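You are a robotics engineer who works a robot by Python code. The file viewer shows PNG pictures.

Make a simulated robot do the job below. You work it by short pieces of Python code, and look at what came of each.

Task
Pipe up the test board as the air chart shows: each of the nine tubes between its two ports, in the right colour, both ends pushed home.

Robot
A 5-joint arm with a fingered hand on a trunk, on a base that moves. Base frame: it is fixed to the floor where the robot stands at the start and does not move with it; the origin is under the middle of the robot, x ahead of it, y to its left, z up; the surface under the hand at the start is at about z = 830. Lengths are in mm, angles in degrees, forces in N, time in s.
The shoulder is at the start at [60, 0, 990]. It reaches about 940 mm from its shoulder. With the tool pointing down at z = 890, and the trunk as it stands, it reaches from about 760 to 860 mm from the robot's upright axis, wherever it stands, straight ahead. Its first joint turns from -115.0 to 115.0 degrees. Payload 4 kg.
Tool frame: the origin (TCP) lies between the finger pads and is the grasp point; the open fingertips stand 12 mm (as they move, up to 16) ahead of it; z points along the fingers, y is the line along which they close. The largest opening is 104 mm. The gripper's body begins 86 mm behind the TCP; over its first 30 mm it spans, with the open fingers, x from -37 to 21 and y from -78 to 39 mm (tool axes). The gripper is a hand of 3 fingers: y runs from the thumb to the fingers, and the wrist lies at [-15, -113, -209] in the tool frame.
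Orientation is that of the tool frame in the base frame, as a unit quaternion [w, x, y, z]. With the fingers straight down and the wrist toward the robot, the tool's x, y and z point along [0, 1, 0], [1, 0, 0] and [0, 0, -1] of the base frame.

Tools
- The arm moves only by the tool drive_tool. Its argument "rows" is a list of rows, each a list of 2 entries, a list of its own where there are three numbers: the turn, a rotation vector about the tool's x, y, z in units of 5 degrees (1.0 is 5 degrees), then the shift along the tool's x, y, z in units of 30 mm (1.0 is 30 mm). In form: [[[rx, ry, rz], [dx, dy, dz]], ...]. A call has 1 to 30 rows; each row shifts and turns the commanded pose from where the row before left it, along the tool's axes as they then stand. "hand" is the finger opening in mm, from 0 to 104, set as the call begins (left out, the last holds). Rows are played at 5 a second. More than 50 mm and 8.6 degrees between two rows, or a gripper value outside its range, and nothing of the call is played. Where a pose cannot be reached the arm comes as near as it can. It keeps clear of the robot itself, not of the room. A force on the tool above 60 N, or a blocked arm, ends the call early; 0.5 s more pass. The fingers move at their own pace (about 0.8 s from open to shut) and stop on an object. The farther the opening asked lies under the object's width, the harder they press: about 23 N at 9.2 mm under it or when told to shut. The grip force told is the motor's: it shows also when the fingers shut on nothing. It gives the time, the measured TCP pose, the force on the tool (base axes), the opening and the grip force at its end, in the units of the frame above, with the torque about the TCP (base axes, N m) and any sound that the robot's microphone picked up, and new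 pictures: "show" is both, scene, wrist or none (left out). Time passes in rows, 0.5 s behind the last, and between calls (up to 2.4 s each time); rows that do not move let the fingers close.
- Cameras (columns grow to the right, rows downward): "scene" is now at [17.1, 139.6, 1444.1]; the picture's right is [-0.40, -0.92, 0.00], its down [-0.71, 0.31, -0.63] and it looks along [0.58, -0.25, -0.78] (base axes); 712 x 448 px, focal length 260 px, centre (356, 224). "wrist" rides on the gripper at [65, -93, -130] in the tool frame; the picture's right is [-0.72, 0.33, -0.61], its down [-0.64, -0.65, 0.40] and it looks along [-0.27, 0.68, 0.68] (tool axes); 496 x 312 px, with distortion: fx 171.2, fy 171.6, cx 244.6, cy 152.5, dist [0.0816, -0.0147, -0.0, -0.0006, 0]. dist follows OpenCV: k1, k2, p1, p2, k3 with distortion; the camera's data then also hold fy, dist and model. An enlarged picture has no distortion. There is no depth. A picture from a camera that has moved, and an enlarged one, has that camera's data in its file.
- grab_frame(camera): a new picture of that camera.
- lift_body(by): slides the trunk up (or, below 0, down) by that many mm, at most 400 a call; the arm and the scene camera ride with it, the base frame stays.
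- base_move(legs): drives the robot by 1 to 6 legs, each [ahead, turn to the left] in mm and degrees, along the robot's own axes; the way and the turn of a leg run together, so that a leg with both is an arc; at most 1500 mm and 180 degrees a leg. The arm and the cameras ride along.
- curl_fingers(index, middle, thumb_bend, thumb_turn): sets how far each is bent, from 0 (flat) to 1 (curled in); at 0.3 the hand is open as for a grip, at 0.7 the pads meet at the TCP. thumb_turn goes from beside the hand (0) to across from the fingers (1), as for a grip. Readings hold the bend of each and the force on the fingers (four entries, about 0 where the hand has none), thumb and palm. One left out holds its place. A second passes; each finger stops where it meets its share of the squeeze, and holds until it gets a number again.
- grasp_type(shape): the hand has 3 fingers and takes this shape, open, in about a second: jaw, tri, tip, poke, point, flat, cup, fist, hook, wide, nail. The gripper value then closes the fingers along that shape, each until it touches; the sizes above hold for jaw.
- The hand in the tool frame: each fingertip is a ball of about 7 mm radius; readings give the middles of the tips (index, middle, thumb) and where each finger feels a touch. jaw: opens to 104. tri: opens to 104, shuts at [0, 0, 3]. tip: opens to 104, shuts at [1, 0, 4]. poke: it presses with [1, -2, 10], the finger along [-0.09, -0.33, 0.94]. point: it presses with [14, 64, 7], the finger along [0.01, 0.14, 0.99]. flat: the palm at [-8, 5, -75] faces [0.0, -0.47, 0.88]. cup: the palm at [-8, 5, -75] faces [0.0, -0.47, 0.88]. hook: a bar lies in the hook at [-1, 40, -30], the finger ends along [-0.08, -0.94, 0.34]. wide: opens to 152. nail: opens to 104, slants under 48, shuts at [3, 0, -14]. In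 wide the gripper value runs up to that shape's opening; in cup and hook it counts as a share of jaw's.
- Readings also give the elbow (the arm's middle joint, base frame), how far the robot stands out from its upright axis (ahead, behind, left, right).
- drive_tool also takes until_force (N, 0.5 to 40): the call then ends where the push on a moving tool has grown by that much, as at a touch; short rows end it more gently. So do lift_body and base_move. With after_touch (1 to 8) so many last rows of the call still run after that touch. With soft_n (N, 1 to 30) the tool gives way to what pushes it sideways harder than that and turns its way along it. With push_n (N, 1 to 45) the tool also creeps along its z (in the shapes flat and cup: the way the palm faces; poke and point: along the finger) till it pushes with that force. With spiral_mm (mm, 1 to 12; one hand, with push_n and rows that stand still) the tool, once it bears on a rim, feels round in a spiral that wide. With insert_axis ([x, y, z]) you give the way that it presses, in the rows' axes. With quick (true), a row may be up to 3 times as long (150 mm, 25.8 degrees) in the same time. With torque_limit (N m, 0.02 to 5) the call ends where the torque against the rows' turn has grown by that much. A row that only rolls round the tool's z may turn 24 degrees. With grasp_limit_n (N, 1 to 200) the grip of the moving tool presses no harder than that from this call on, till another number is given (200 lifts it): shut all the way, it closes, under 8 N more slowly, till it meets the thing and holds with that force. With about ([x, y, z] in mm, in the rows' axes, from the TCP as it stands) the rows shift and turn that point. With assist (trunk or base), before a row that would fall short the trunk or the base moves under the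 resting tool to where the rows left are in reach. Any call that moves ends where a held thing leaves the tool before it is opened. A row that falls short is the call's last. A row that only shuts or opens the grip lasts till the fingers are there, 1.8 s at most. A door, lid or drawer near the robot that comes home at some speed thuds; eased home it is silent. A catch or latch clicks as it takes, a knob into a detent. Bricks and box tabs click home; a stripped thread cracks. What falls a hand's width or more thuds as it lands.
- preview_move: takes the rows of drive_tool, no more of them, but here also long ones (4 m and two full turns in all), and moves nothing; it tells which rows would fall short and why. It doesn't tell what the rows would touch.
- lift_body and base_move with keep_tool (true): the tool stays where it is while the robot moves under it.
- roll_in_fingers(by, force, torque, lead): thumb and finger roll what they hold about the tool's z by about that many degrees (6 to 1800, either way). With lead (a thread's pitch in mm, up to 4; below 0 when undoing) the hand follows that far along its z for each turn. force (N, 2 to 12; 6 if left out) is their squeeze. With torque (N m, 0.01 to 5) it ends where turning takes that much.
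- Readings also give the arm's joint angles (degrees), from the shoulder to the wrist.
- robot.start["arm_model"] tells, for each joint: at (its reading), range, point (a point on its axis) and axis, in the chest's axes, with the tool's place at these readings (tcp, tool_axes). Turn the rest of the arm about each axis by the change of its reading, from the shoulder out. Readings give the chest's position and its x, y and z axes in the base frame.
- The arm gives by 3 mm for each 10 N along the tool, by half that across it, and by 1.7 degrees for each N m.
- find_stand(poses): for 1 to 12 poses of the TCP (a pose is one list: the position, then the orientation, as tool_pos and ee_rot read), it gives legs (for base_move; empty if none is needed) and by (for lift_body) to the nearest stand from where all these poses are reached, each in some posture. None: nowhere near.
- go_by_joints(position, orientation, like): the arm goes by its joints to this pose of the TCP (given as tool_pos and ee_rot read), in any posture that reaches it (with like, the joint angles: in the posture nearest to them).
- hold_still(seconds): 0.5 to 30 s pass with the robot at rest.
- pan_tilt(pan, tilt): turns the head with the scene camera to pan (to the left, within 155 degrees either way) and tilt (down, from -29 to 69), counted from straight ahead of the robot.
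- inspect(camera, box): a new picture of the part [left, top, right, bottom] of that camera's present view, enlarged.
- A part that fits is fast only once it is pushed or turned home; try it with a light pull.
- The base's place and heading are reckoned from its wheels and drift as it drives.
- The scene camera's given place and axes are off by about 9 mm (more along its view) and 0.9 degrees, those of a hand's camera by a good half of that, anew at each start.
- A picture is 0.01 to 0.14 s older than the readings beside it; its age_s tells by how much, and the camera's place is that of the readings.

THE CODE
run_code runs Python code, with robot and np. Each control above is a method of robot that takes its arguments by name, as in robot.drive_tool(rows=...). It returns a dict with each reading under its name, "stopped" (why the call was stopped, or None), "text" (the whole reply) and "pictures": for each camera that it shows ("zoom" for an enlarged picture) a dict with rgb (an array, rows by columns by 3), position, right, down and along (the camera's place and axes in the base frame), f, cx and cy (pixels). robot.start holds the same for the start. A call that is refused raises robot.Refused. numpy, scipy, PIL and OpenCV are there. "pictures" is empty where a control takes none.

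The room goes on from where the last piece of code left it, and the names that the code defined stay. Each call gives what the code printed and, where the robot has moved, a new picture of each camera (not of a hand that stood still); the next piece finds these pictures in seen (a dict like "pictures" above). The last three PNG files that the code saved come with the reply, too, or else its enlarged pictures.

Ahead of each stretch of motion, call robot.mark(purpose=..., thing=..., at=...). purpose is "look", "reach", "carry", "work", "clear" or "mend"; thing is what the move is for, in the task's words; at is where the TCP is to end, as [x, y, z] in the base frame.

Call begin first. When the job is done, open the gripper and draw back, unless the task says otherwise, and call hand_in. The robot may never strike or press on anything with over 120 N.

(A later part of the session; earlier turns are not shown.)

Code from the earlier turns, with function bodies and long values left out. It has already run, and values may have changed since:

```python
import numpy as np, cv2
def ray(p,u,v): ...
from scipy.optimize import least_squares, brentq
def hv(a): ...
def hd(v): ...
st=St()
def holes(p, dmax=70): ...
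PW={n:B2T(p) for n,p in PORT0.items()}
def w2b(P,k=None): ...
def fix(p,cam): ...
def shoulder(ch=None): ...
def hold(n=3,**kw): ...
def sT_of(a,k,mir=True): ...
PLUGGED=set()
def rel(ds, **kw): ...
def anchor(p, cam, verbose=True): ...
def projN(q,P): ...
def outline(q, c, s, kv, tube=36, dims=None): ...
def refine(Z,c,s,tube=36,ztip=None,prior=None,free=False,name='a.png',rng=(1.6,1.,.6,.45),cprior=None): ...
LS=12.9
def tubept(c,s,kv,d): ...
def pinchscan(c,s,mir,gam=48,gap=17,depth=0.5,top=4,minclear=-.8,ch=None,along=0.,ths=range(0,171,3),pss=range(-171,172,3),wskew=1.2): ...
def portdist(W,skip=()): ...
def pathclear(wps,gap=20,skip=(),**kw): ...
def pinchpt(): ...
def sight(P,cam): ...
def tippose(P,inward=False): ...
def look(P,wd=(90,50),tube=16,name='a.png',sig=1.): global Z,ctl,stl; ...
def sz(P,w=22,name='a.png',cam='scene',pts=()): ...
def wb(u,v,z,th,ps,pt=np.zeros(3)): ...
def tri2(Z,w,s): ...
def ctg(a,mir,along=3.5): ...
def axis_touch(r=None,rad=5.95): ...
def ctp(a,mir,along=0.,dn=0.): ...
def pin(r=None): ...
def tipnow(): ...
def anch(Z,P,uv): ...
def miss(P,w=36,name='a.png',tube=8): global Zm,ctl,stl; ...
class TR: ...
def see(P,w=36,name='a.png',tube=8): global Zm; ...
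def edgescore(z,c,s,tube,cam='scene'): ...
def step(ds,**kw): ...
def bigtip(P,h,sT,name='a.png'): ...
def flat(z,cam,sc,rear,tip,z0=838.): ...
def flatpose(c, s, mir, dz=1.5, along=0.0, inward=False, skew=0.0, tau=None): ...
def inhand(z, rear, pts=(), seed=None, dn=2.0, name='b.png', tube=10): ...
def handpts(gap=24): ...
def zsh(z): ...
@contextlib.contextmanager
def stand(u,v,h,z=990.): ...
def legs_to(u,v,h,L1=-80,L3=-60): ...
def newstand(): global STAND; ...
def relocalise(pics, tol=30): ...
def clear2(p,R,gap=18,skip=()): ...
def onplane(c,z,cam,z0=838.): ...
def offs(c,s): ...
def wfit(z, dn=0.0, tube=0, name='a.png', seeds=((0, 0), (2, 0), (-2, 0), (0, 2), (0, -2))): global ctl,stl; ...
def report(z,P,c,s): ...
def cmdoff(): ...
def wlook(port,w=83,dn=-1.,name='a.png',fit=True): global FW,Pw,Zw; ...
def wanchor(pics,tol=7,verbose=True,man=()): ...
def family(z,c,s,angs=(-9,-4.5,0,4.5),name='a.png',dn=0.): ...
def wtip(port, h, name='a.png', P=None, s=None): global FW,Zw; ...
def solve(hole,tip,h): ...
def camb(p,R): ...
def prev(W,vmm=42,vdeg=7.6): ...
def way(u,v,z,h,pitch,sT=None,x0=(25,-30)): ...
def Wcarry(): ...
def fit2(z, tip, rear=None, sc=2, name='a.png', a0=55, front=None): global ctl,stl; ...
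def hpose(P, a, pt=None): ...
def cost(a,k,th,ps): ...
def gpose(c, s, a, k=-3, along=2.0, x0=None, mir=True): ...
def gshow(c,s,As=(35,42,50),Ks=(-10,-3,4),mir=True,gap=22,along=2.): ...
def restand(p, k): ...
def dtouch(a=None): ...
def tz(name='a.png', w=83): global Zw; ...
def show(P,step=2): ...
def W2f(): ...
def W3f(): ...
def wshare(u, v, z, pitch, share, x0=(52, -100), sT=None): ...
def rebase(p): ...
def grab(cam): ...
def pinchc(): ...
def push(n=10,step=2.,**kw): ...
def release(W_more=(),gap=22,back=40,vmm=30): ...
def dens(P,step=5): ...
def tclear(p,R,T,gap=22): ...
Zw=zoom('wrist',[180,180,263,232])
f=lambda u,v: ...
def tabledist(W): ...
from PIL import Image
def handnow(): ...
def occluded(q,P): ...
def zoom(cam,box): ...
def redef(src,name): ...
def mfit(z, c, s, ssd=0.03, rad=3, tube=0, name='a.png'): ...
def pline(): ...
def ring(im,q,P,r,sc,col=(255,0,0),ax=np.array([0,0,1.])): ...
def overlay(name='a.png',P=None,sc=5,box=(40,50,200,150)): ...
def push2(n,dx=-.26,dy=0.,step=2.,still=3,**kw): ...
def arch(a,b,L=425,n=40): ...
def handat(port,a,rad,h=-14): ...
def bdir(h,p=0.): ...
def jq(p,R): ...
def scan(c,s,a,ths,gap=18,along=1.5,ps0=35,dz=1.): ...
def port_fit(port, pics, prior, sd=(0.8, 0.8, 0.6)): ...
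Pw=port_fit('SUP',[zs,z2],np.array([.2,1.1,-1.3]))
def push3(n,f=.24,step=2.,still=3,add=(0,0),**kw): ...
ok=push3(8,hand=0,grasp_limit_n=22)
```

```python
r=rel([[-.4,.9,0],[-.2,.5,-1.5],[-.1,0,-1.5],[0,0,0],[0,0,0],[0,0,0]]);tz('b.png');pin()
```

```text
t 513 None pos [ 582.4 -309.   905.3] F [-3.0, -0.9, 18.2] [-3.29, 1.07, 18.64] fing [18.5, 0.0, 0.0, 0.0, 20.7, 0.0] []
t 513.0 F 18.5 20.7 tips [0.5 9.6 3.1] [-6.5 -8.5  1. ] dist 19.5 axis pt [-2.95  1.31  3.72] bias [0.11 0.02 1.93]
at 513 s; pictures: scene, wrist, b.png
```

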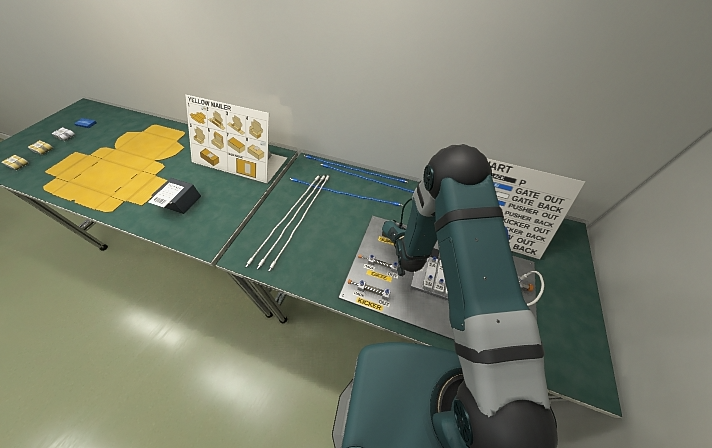

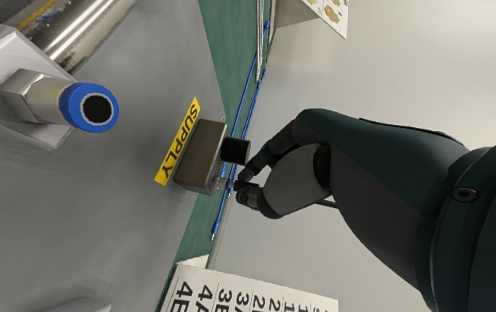

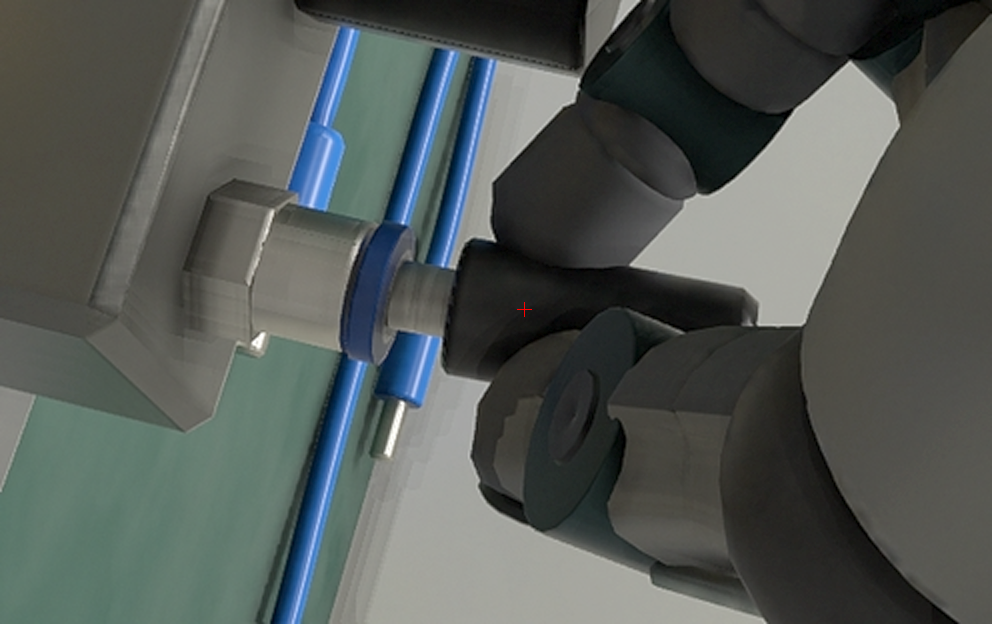

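```python
robot.mark(purpose='mend',thing='hold on the black plug in SUPPLY',at=(st.p+[4,-2,12]).tolist())
r=rel([[1,-.2,3],[1,-.2,3],[1,-.1,3],[0,0,0]],grasp_limit_n=12)
r=rel([[0,0,0],[0,0,0],[1.5,-1,2.5],[1,-.6,2]],hand=16)
tz('b.png');c0=Pw+[0,0,LS+5.3];c2,s2=mfit(Zw,c0,np.array([0,0,-1.]));print(c2-Pw,r['fingertips'])
```

```text
t 514 None pos [ 583.2 -309.   908.7] F [-4.0, 0.1, 3.3] None fing [11.7, 0.0, 0.1, 0.0, 11.7, 0.1] []
t 517 None pos [ 588.7 -308.5  912.7] F [-0.9, -0.7, 0.7] None fing [0.1, 0.0, 0.1, 0.0, 0.0, 0.0] []
cost 6 n [28] c [ 587.37 -309.73  910.65] hd 21 pitch -89 sd [0.97 0.18 0.21] [1.3 1. ] 
score 56
outward -3.0 along -0.8 toward index -1.0 skew -1 a,k [50. -4.]
[-1.4   0.78 20.22] [[1.2, 15.4, 4.0], [-10.0, -3.8, -48.2], [-0.4, -15.9, 3.6]]
at 517 s; pictures: scene, wrist, b.png, a.png
```

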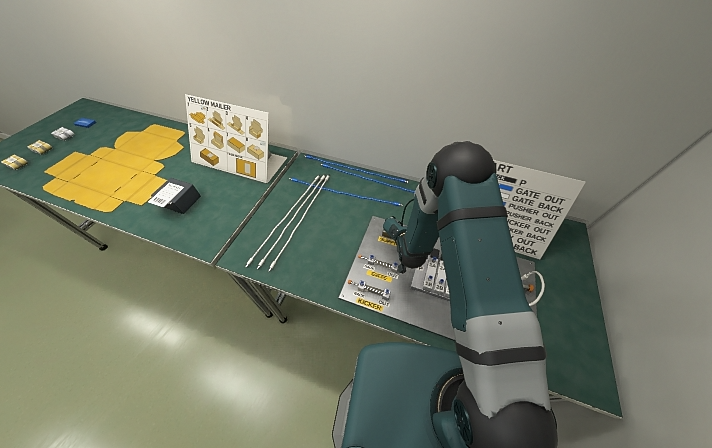

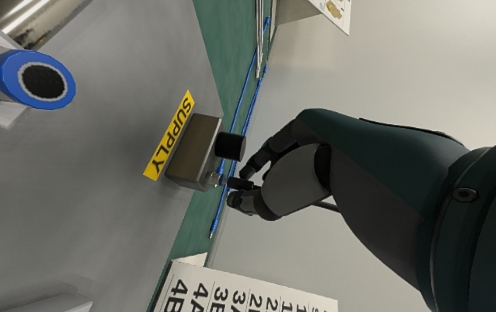

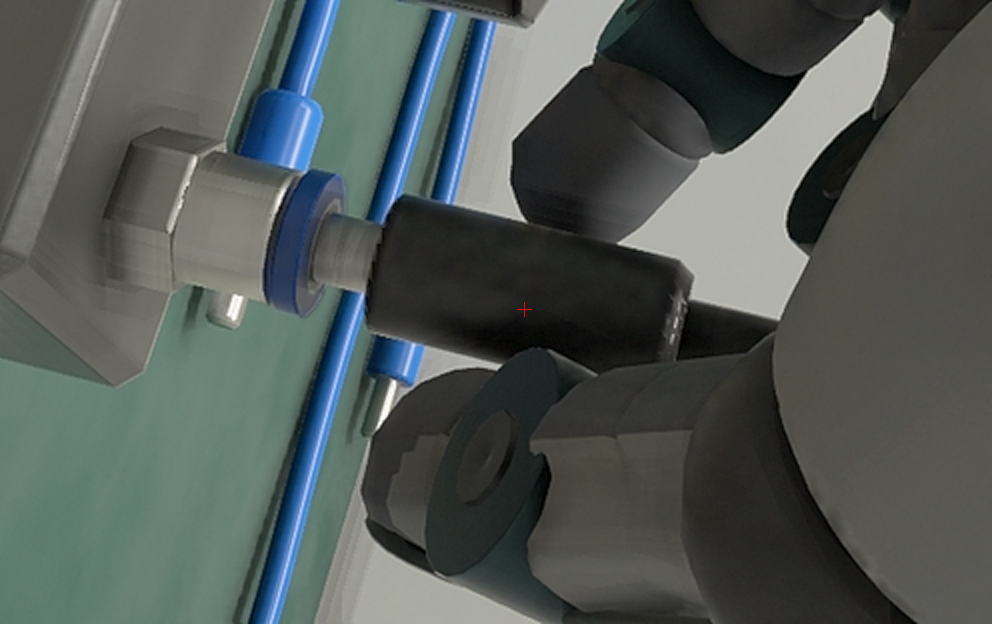

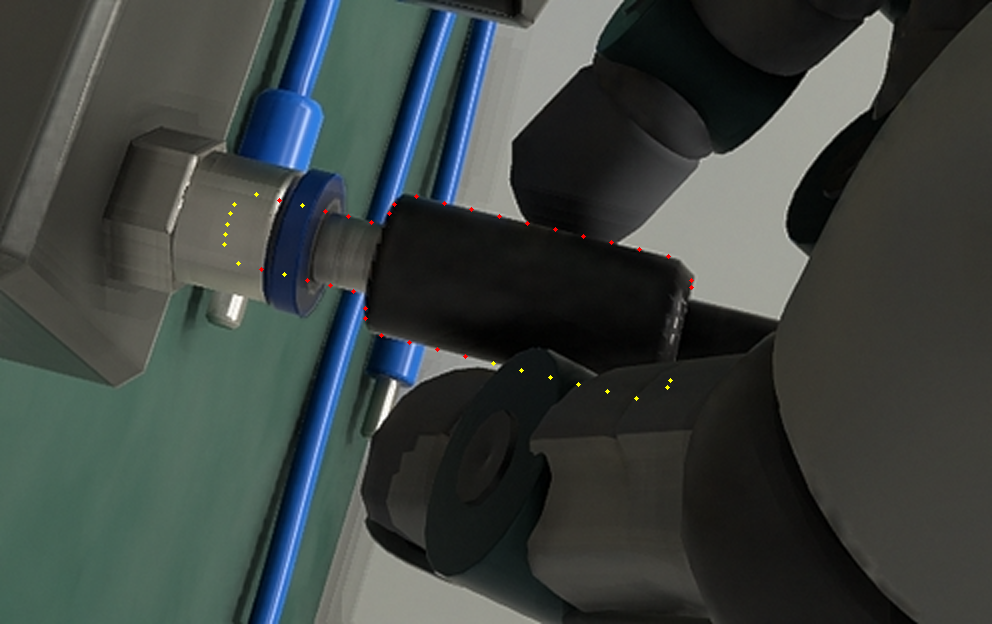

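```python
d,n_=offs(c2,s2);c=c2+[1.,-.3,0];s=s2
r=rel([-.4*n_+[0,0,4.5],[0,0,0]]);offs(c,s)
robot.mark(purpose='work',thing='black tube end into SUPPLY',at=(st.p+[0,0,-8]).tolist())
r=hold(4,hand=0,grasp_limit_n=22);tz('a.png')
ok=push3(6);print(ok);tz('b.png');pin()
```

```text
outward -3.0 along -0.8 toward index -1.0 skew -1 a,k [50. -4.]
t 518 None pos [ 588.6 -310.8  916.7] F [0.0, 0.8, 0.2] None fing [0.0, 0.0, 0.1, 0.1, 0.0, 0.0] []
outward -2.9 along 3.2 toward index 1.2 skew -1 a,k [51. -4.]
t 519 None gap 4.6 grip 22.4 [17.9, 0.1, 0.0, 0.0, 19.1, 0.1] [[0.4, 8.4, 3.8], [-8.6, -2.5, -53.7], [-0.1, -8.6, 2.4]] [[1.7, 5.9, 2.0], None, [0.5, -3.7, 1.7]] [0.23, -1.35, 0.2]
t 521 None pos [ 589.3 -311.2  909.8] F [3.3, -5.2, 13.1] [4.11, -4.17, 14.54] fing [18.5, 0.0, 0.1, 0.0, 19.2, 0.1] []
False
t 521.3 F 18.5 19.2 tips [0.4 8.4 3.8] [-5.3 -6.3  1.1] dist 16.0 axis pt [ 2.33  1.67 -4.2 ] bias [ 5.17  0.54 -7.21]
at 521 s; pictures: scene, wrist, a.png, b.png
```

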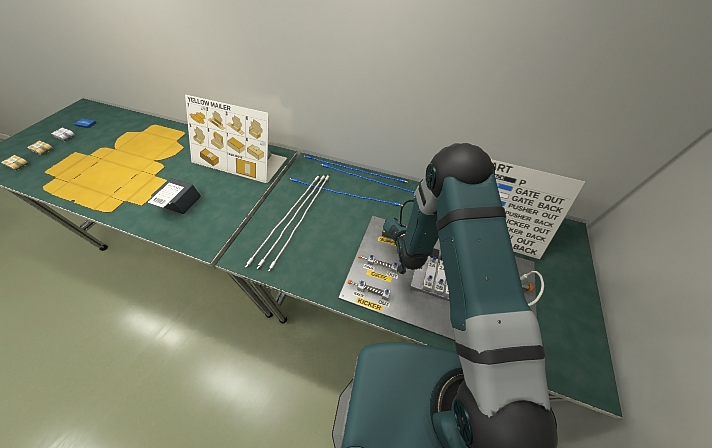

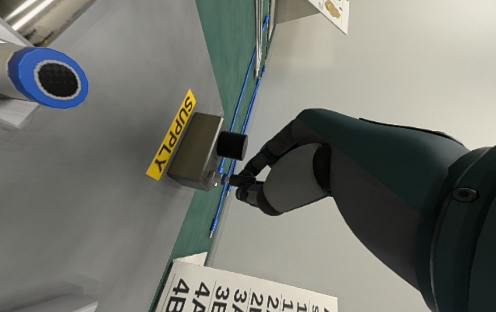

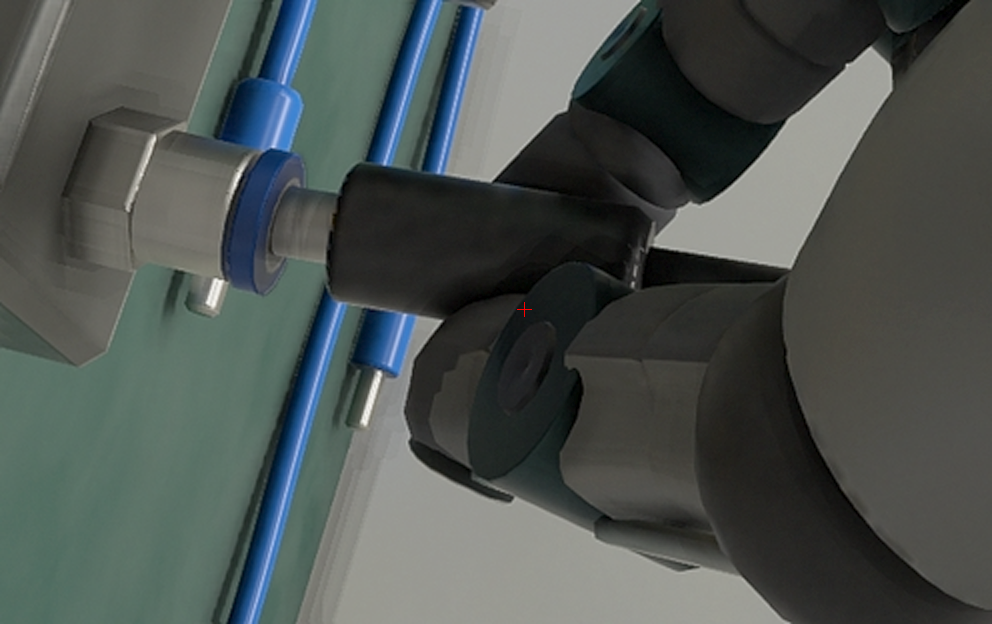

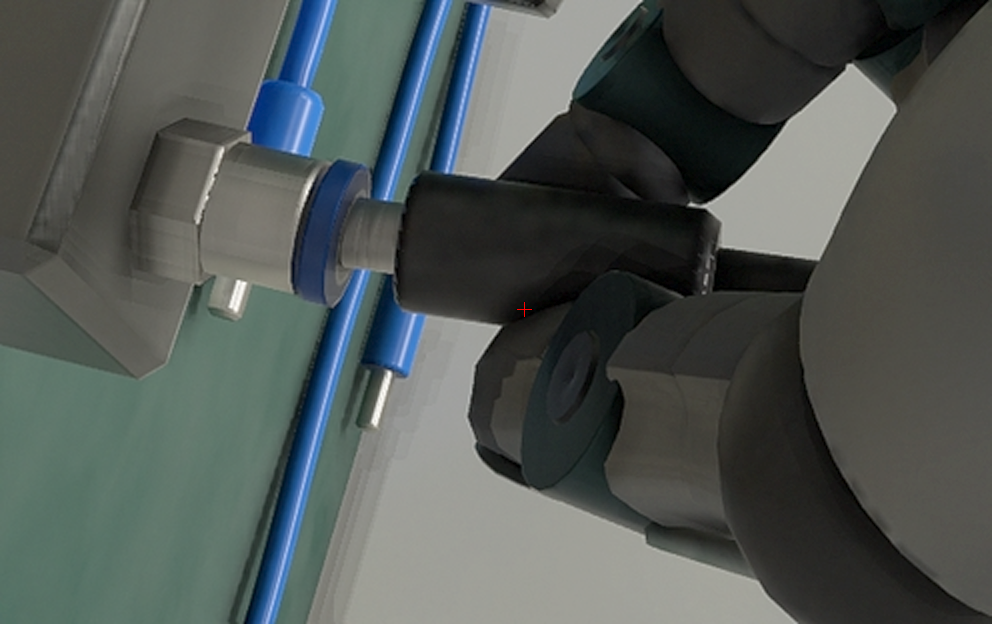

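```python
robot.mark(purpose='mend',thing='hold on the black plug in SUPPLY',at=(st.p+[-2,2,7]).tolist())
r=rel([[.3,.3,3],[.3,.3,3],[.3,.3,2],[0,0,0]],grasp_limit_n=12)
r=rel([[0,0,0],[0,0,0],[-.5,.7,2],[-.5,.7,2]],hand=16)
tz('b.png');c2,s2=mfit(Zw,c,s,name=None);print(c2-Pw,r['fingertips']);offs(c,s)
```

```text
t 522 None pos [ 589.  -308.6  911.2] F [3.3, -6.0, 0.4] None fing [10.3, 0.0, 0.0, 0.0, 11.6, 0.0] []
t 526 None pos [ 587.  -308.3  917.8] F [0.3, -0.4, -0.1] None fing [0.0, 0.0, 0.0, 0.1, 0.1, 0.1] []
cost 6 n [34] c [ 584.66 -310.51  911.32] hd 4 pitch -69 sd [1.41 0.27 0.28] [0.3 1.1] 
score 60
outward -4.3 along 2.2 toward index -2.5 skew 7 a,k [33.  6.]
[-4.11 -0.01 20.89] [[0.6, 14.4, 3.7], [-7.9, -2.7, -47.9], [0.2, -15.3, 3.1]]
outward -0.3 along 4.5 toward index -0.5 skew -2 a,k [51. -4.]
at 525 s; pictures: scene, wrist, b.png
```

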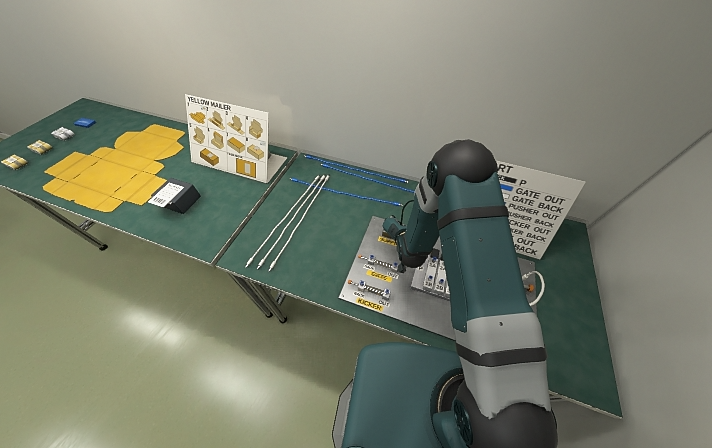

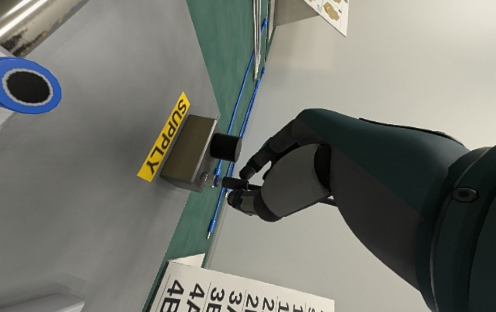

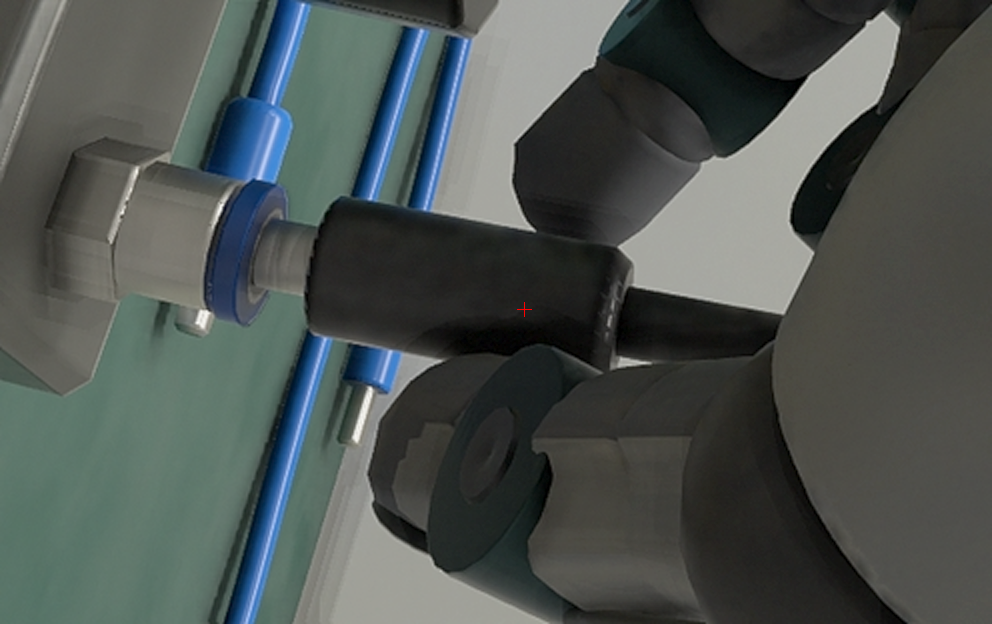

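```python
robot.mark(purpose='work',thing='black tube end into SUPPLY',at=(st.p+[0,0,-8]).tolist())
r=hold(5,hand=0,grasp_limit_n=22);tz('a.png');F=np.array(r['mean force'])
ok=push3(6,add=tuple(F[:2]*.05));print(ok);tz('b.png');pin()
```

```text
t 528 None gap 6.6 grip 19.7 [16.4, 0.0, 0.0, 0.1, 17.0, 0.1] [[2.3, 7.9, 3.8], [-7.4, -2.4, -58.0], [0.5, -11.7, 3.0]] [[2.6, 3.6, 1.8], None, [1.1, -7.3, 1.8]] [0.67, -1.13, 0.08]
t 530 None pos [ 587.9 -309.   912. ] F [5.7, -2.9, 17.2] [5.23, -3.23, 16.74] fing [19.2, 0.0, 0.0, 0.0, 18.4, 0.1] []
False
t 529.5 F 19.2 18.4 tips [1.2 8.3 3. ] [-4.  -9.9  2.5] dist 18.9 axis pt [ 1.35 -2.45 -1.91] bias [ 2.89 -2.09 -4.82]
at 530 s; pictures: scene, wrist, a.png, b.png
```

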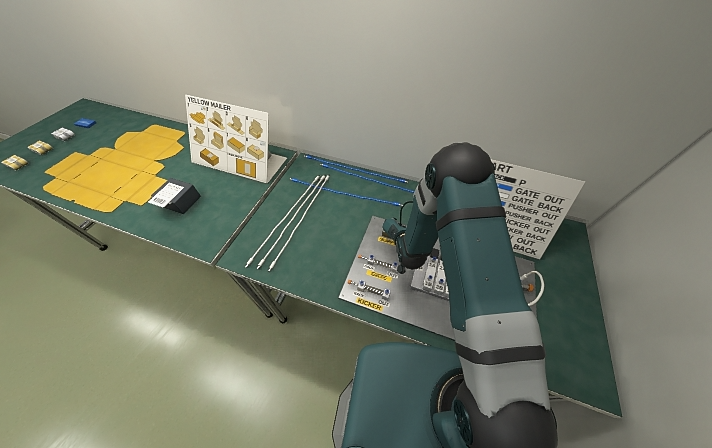

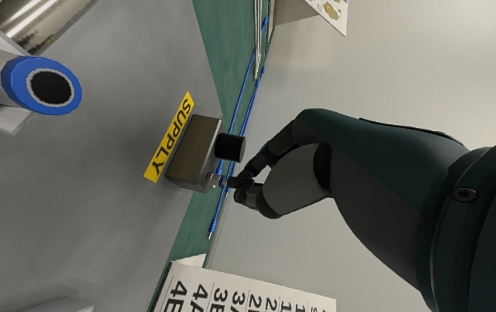

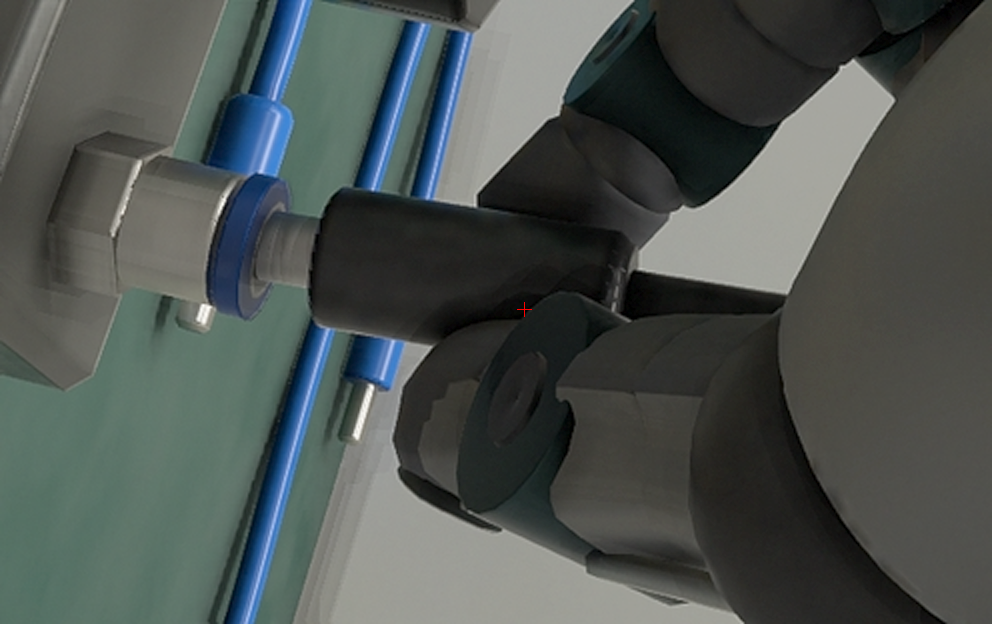

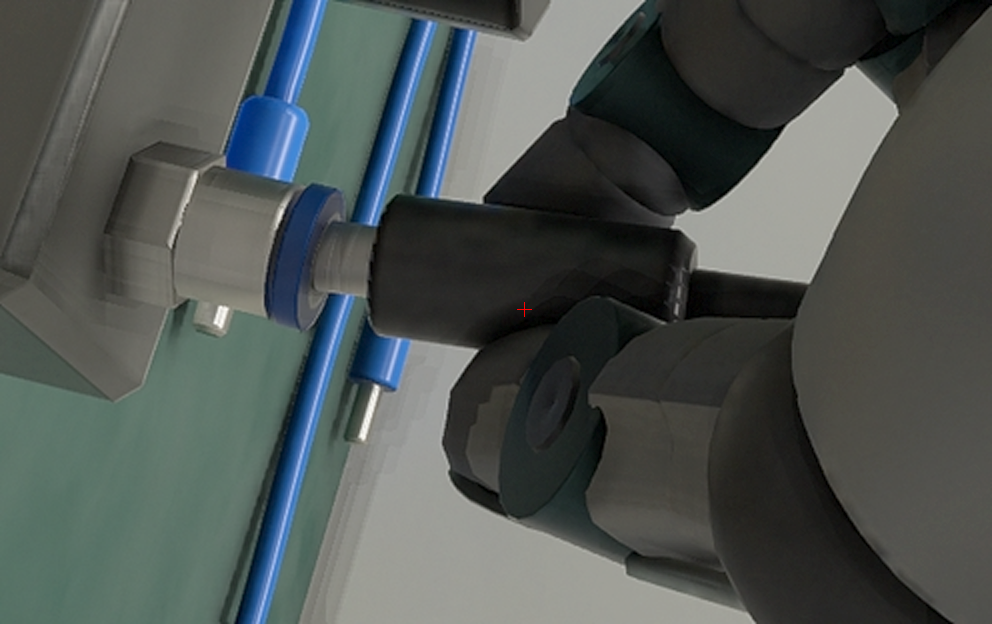

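```python
r=rel([[1.1,-.6,0],[1.1,-.6,-.3],[0,0,0],[0,0,0],[0,0,0]]);tz('b.png');pin()
```

```text
t 531 None pos [ 589.1 -309.5  910.3] F [3.6, -3.0, 14.3] [3.58, -2.34, 15.2] fing [17.6, 0.0, 0.0, 0.1, 17.0, 0.1] []
t 530.6 F 17.6 17.0 tips [0.7 7.  3.1] [-5.5 -9.1  0.9] dist 17.4 axis pt [ 1.48 -1.21 -1.79] bias [ 3.87 -1.32 -3.88]
at 531 s; pictures: scene, wrist, b.png
```

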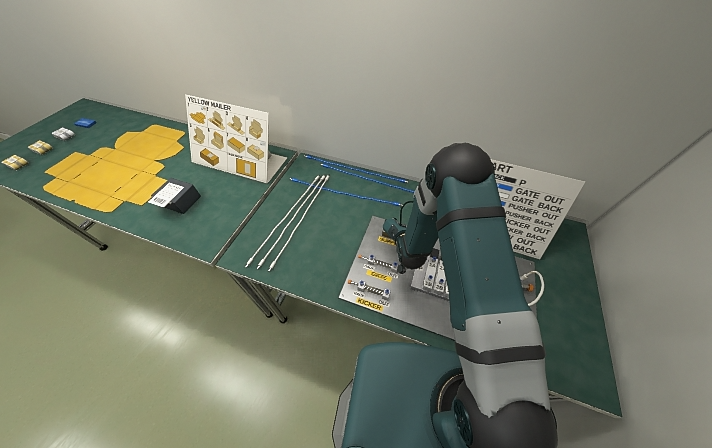

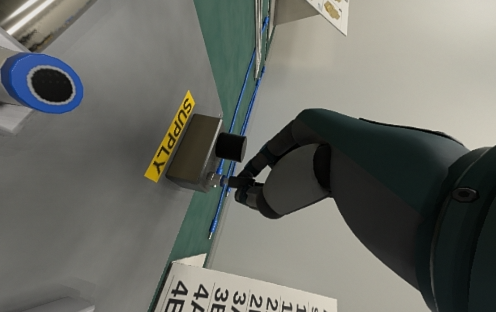

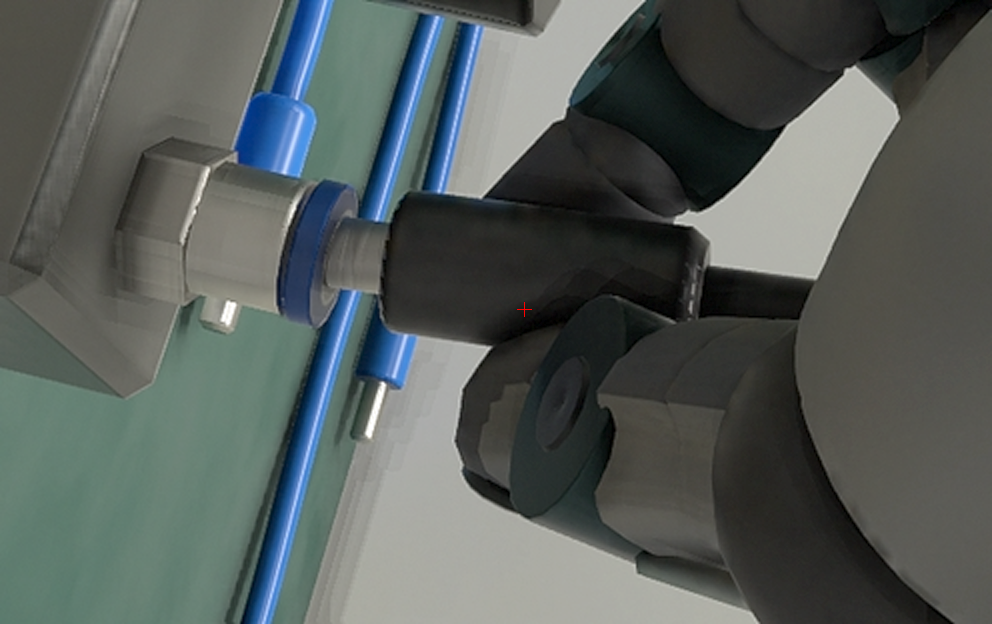

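```python
robot.mark(purpose='mend',thing='hold on the black plug in SUPPLY',at=[585,-307.4,917.8])
r=rel([[-.5,.6,3],[-.5,.6,3],[-.5,.5,2],[0,0,0]],grasp_limit_n=12)
r=rel([[0,0,0],[0,0,0],[-1.2,.6,1.5],[-1.2,.6,1.5]],hand=16)
tz('b.png');c2,s2=mfit(Zw,Pw+[-1.4,.8,20.2],np.array([.05,-.04,-1.]),ssd=.02,name='a.png');print(c2-Pw,r['fingertips'])
```

```text
t 532 None pos [ 588.  -308.5  913.3] F [6.2, -2.9, 4.0] None fing [10.5, 0.0, 0.0, 0.1, 9.5, 0.0] []
t 535 None pos [ 584.8 -306.8  915.3] F [-0.8, -0.7, -0.4] None fing [0.0, 0.1, 0.0, 0.0, 0.1, 0.1] []
cost 5 n [27] c [ 586.77 -310.08  910.58] hd -35 pitch -87 sd [1.14 0.21 0.26] [0.7 0.9] 
score 55
outward 0.7 along 2.1 toward index -1.4 skew -5 a,k [48. -5.]
[-2.    0.43 20.16] [[-0.2, 14.6, 4.0], [-8.9, -3.7, -47.4], [0.2, -16.4, 3.3]]
at 535 s; pictures: scene, wrist, b.png, a.png
```

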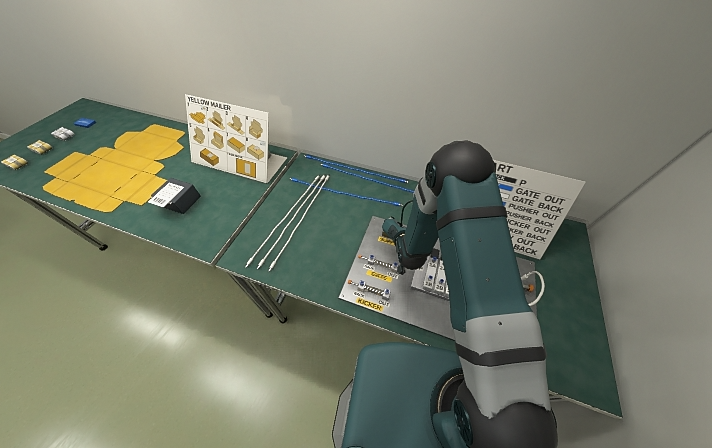

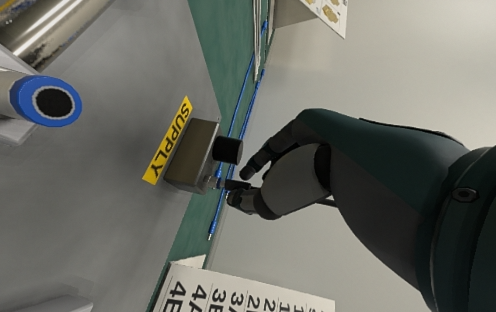

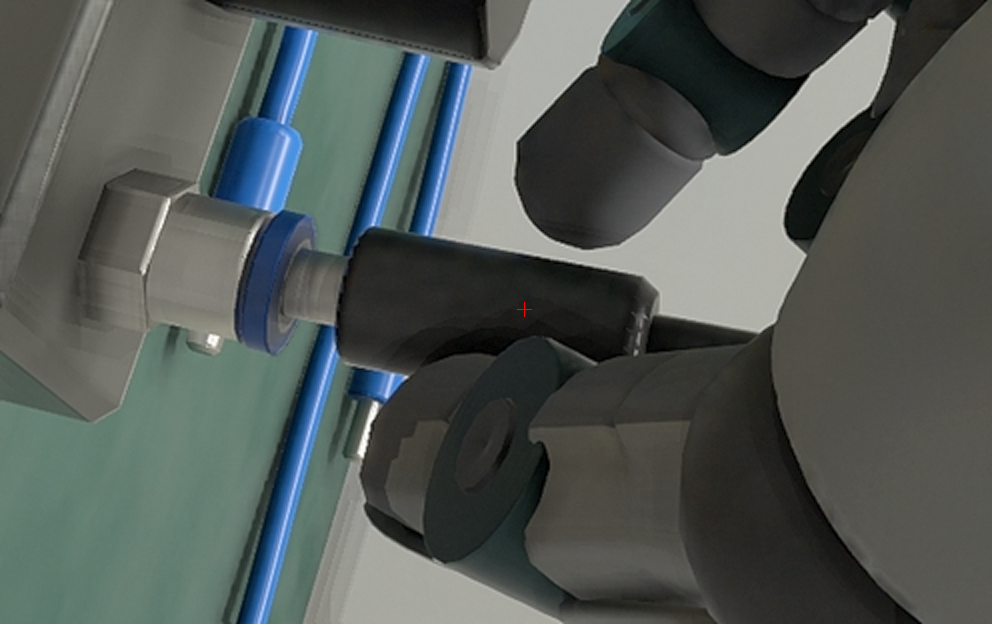

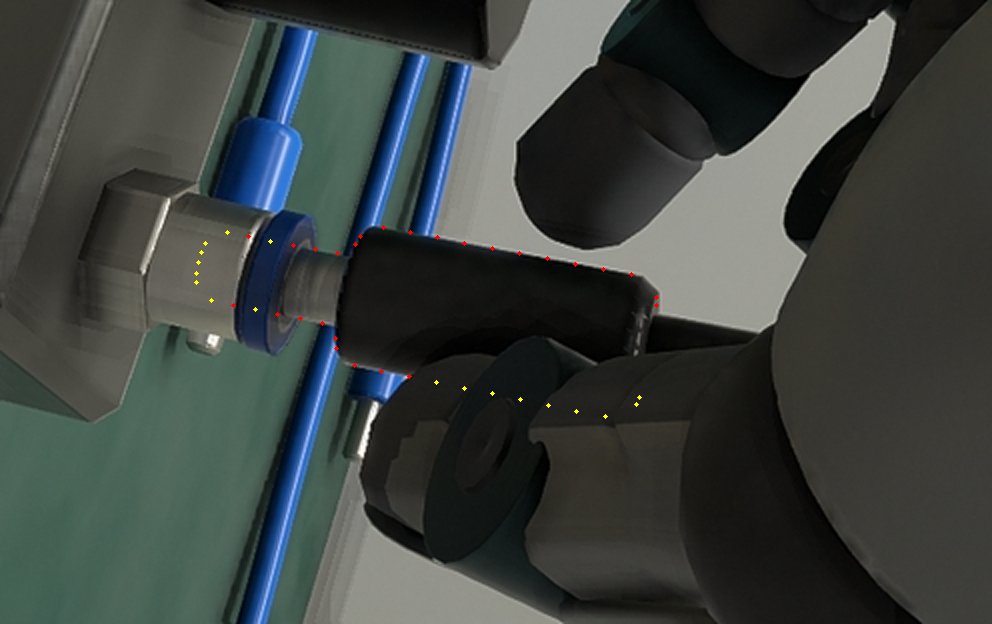

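```python
c,s=c2,s2
r=rel([[0,-.7,2.5],[0,0,0]]);tz('b.png');c2,s2=mfit(Zw,c,s,ssd=.02,name=None);offs(c,s)
```

```text
t 536 None pos [ 582.5 -306.2  917.5] F [0.3, 0.0, -0.8] None fing [0.0, 0.0, 0.0, 0.1, 0.1, 0.0] []
cost 6 n [31] c [ 585.65 -309.51  911.02] hd 3 pitch -71 sd [1.54 0.28 0.29] [0.4 1.3] 
score 58
outward 0.7 along 4.1 toward index -1.0 skew 5 a,k [35.  4.]
outward 2.9 along 4.5 toward index -1.1 skew -5 a,k [48. -5.]
at 536 s; pictures: scene, wrist, b.png
```

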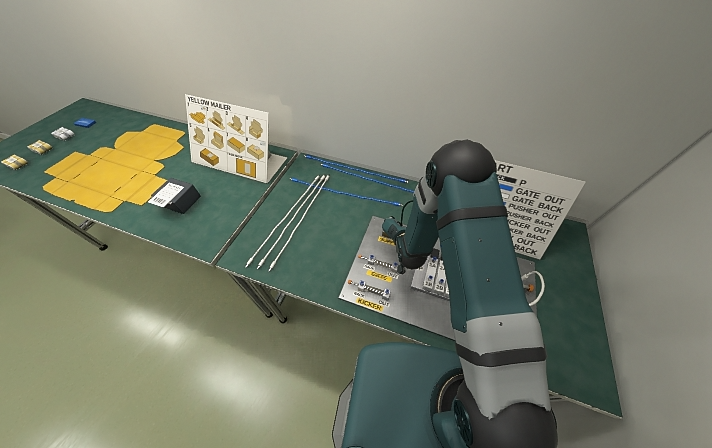

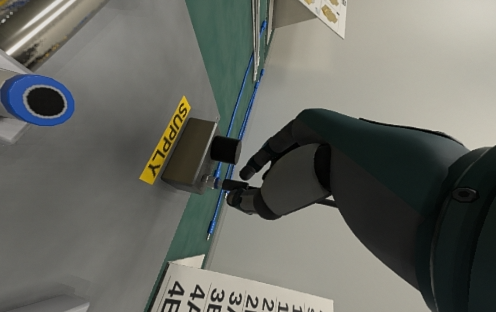

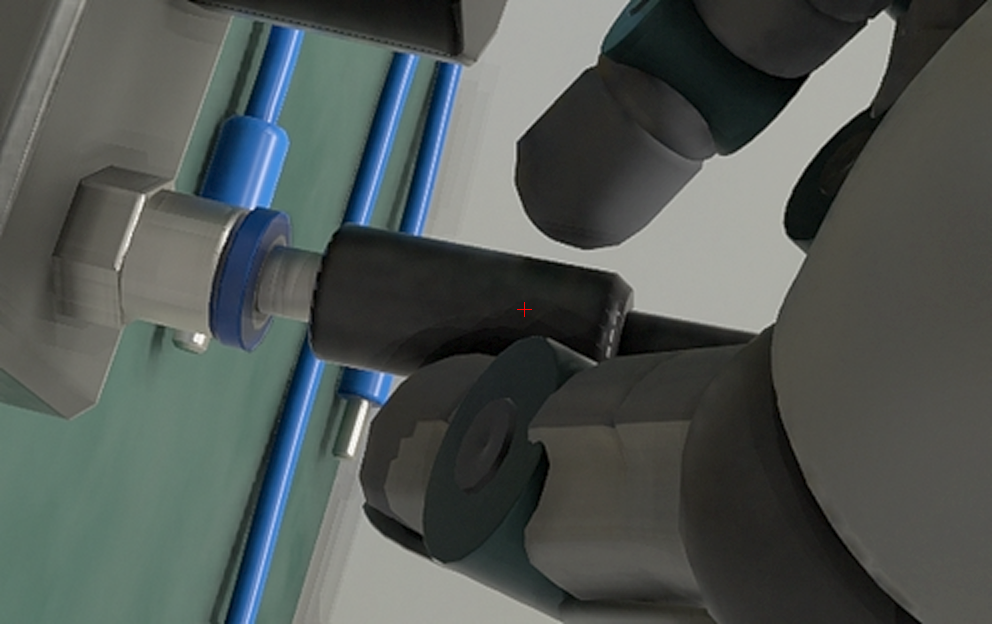

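```python
fw=fix(grab('wrist'),'wrist');qz=fix(Zw,'wrist')
def camshift(obs):
    # obs: (picture,port,u,v); position of the TCP in the ports' frame, for the present attitude
    R_=[(ray(q,u,v),w2b(PW[n])) for q,n,u,v in obs]
    so=least_squares(lambda x:np.concatenate([np.cross(P-(o+x),d) for (o,d),P in R_]),np.zeros(3));return st.p+so.x,so.cost
for nm,go_,su in (('first in',(27,83),(254,244)),('2nd close',(27,84),(268,253)),('before',(46,101),(297,284)),('now',(38,99),(270,281))):
    print(nm,camshift([(fw,'GO',*go_),(qz,'SUP',su[0]/2,su[1]/2)]))
```

```text
first in (array([ 588.24, -308.63,  919.24]), np.float64(0.0481936751665174))
2nd close (array([ 588.97, -308.  ,  917.62]), np.float64(0.0679313737855592))
before (array([ 586.01, -306.27,  915.2 ]), np.float64(0.2068203793494745))
now (array([ 585.99, -306.18,  917.55]), np.float64(0.06437802406373419))
at 536 s; pictures: none, as the robot has not moved
```

```python
r=rel([[.8,-1.5,0],[0,0,0]]);tz('b.png')
def truepos(boxes,tol=6):
    obs=[]
    for b in boxes:
        p=zoom('wrist',b);q=fix(p,'wrist')
        for u,v,a in holes(p):
            o,d=ray(q,u,v);n=min([n for n in PW if n not in PLUGGED],key=lambda n:np.linalg.norm(np.cross(w2b(PW[n])-o,d)))
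            if np.linalg.norm(np.cross(w2b(PW[n])-o,d))<tol: obs.append((q,n,u,v))
    return obs
Image.fromarray(grab('wrist')['rgb'][60:140,0:100]).resize((800,640),Image.BICUBIC).save('a.png')
```

```text
t 536 None pos [ 586.3 -307.9  917.2] F [0.1, 0.4, 0.2] None fing [0.0, 0.0, 0.0, 0.1, 0.0, 0.0] []
at 536 s; pictures: scene, wrist, b.png, a.png
```

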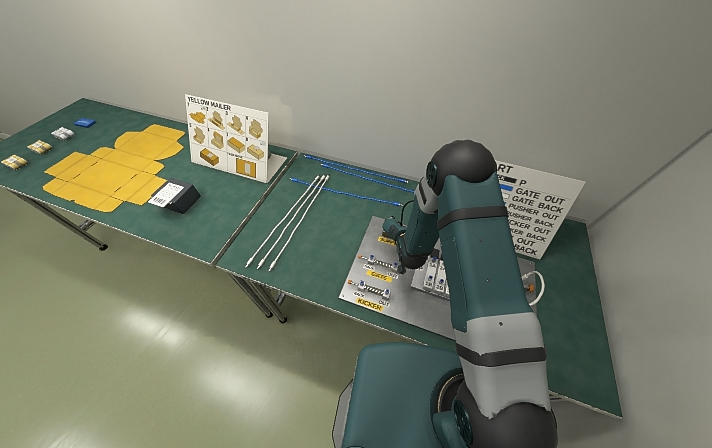

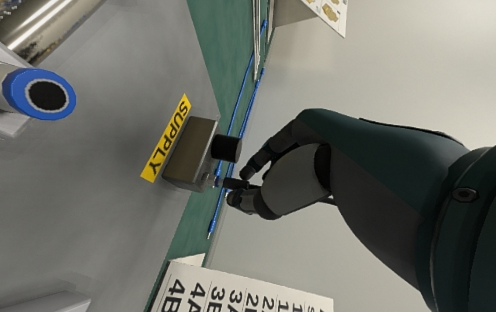

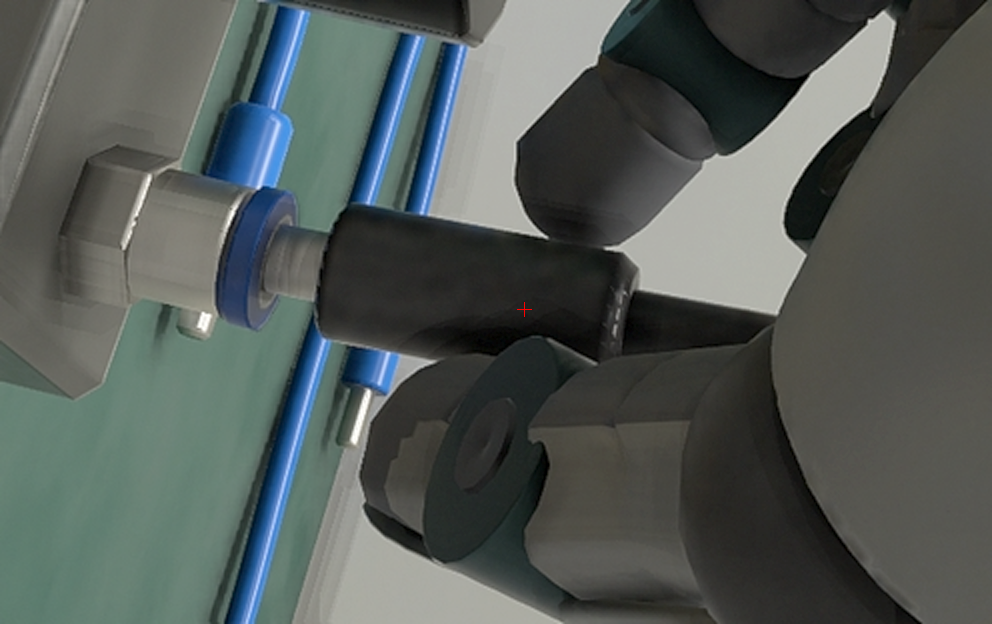

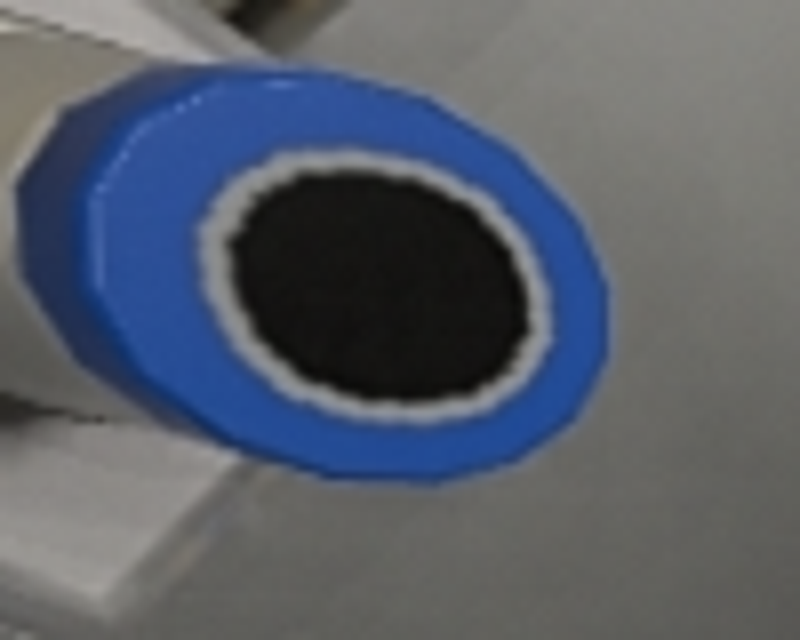

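```python
robot.mark(purpose='work',thing='black tube end into SUPPLY',at=(st.p+[0,0,-8]).tolist())
stl=sT_of(50,-4);r=hold(5,hand=0,grasp_limit_n=22);tz('a.png');print(dtouch())
```

```text
t 538 None gap 3.6 grip 22.5 [21.5, 0.0, 0.0, 0.0, 21.9, 0.0] [[1.6, 8.7, 4.4], [-8.9, -3.1, -55.7], [-1.3, -10.6, 3.0]] [[1.5, 5.1, 3.9], None, [0.9, -5.9, 2.4]] [0.12, -0.26, 0.09]
-0.5
at 538 s; pictures: scene, wrist, a.png
```

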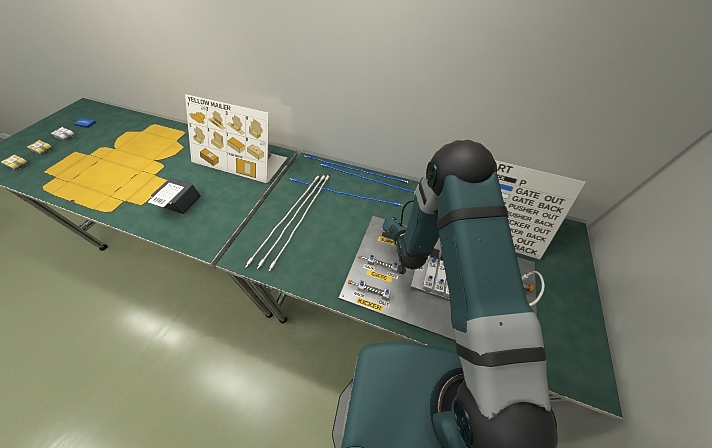

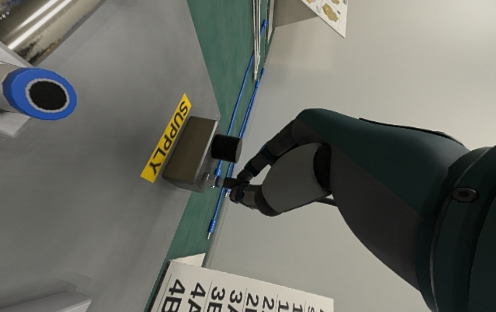

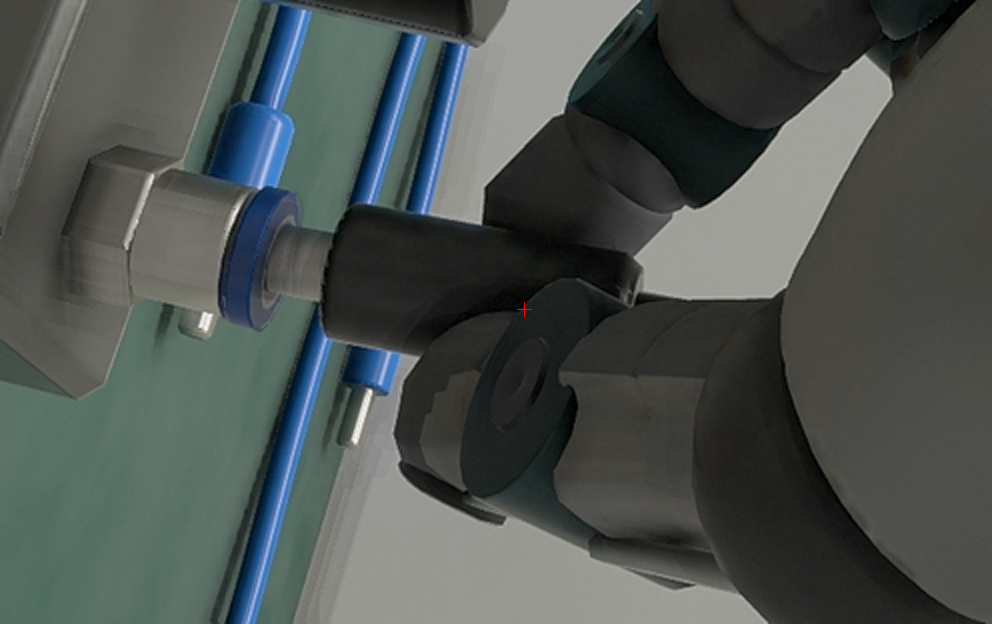

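```python
ok=push3(6,f=.14,add=(0,-.03));print(ok);tz('b.png');pin()
```

```text
t 540 None pos [ 584.7 -308.9  911.8] F [0.7, -0.4, 15.0] [0.33, -0.01, 16.06] fing [21.6, 0.1, 0.1, 0.0, 22.6, 0.0] []
False
t 540.1 F 21.6 22.6 tips [1.1 9.5 4.4] [ -3.  -10.1   2.3] dist 20.1 axis pt [-0.92  0.73  2.43] bias [-0.24  0.17 -1.14]
at 540 s; pictures: scene, wrist, b.png
```

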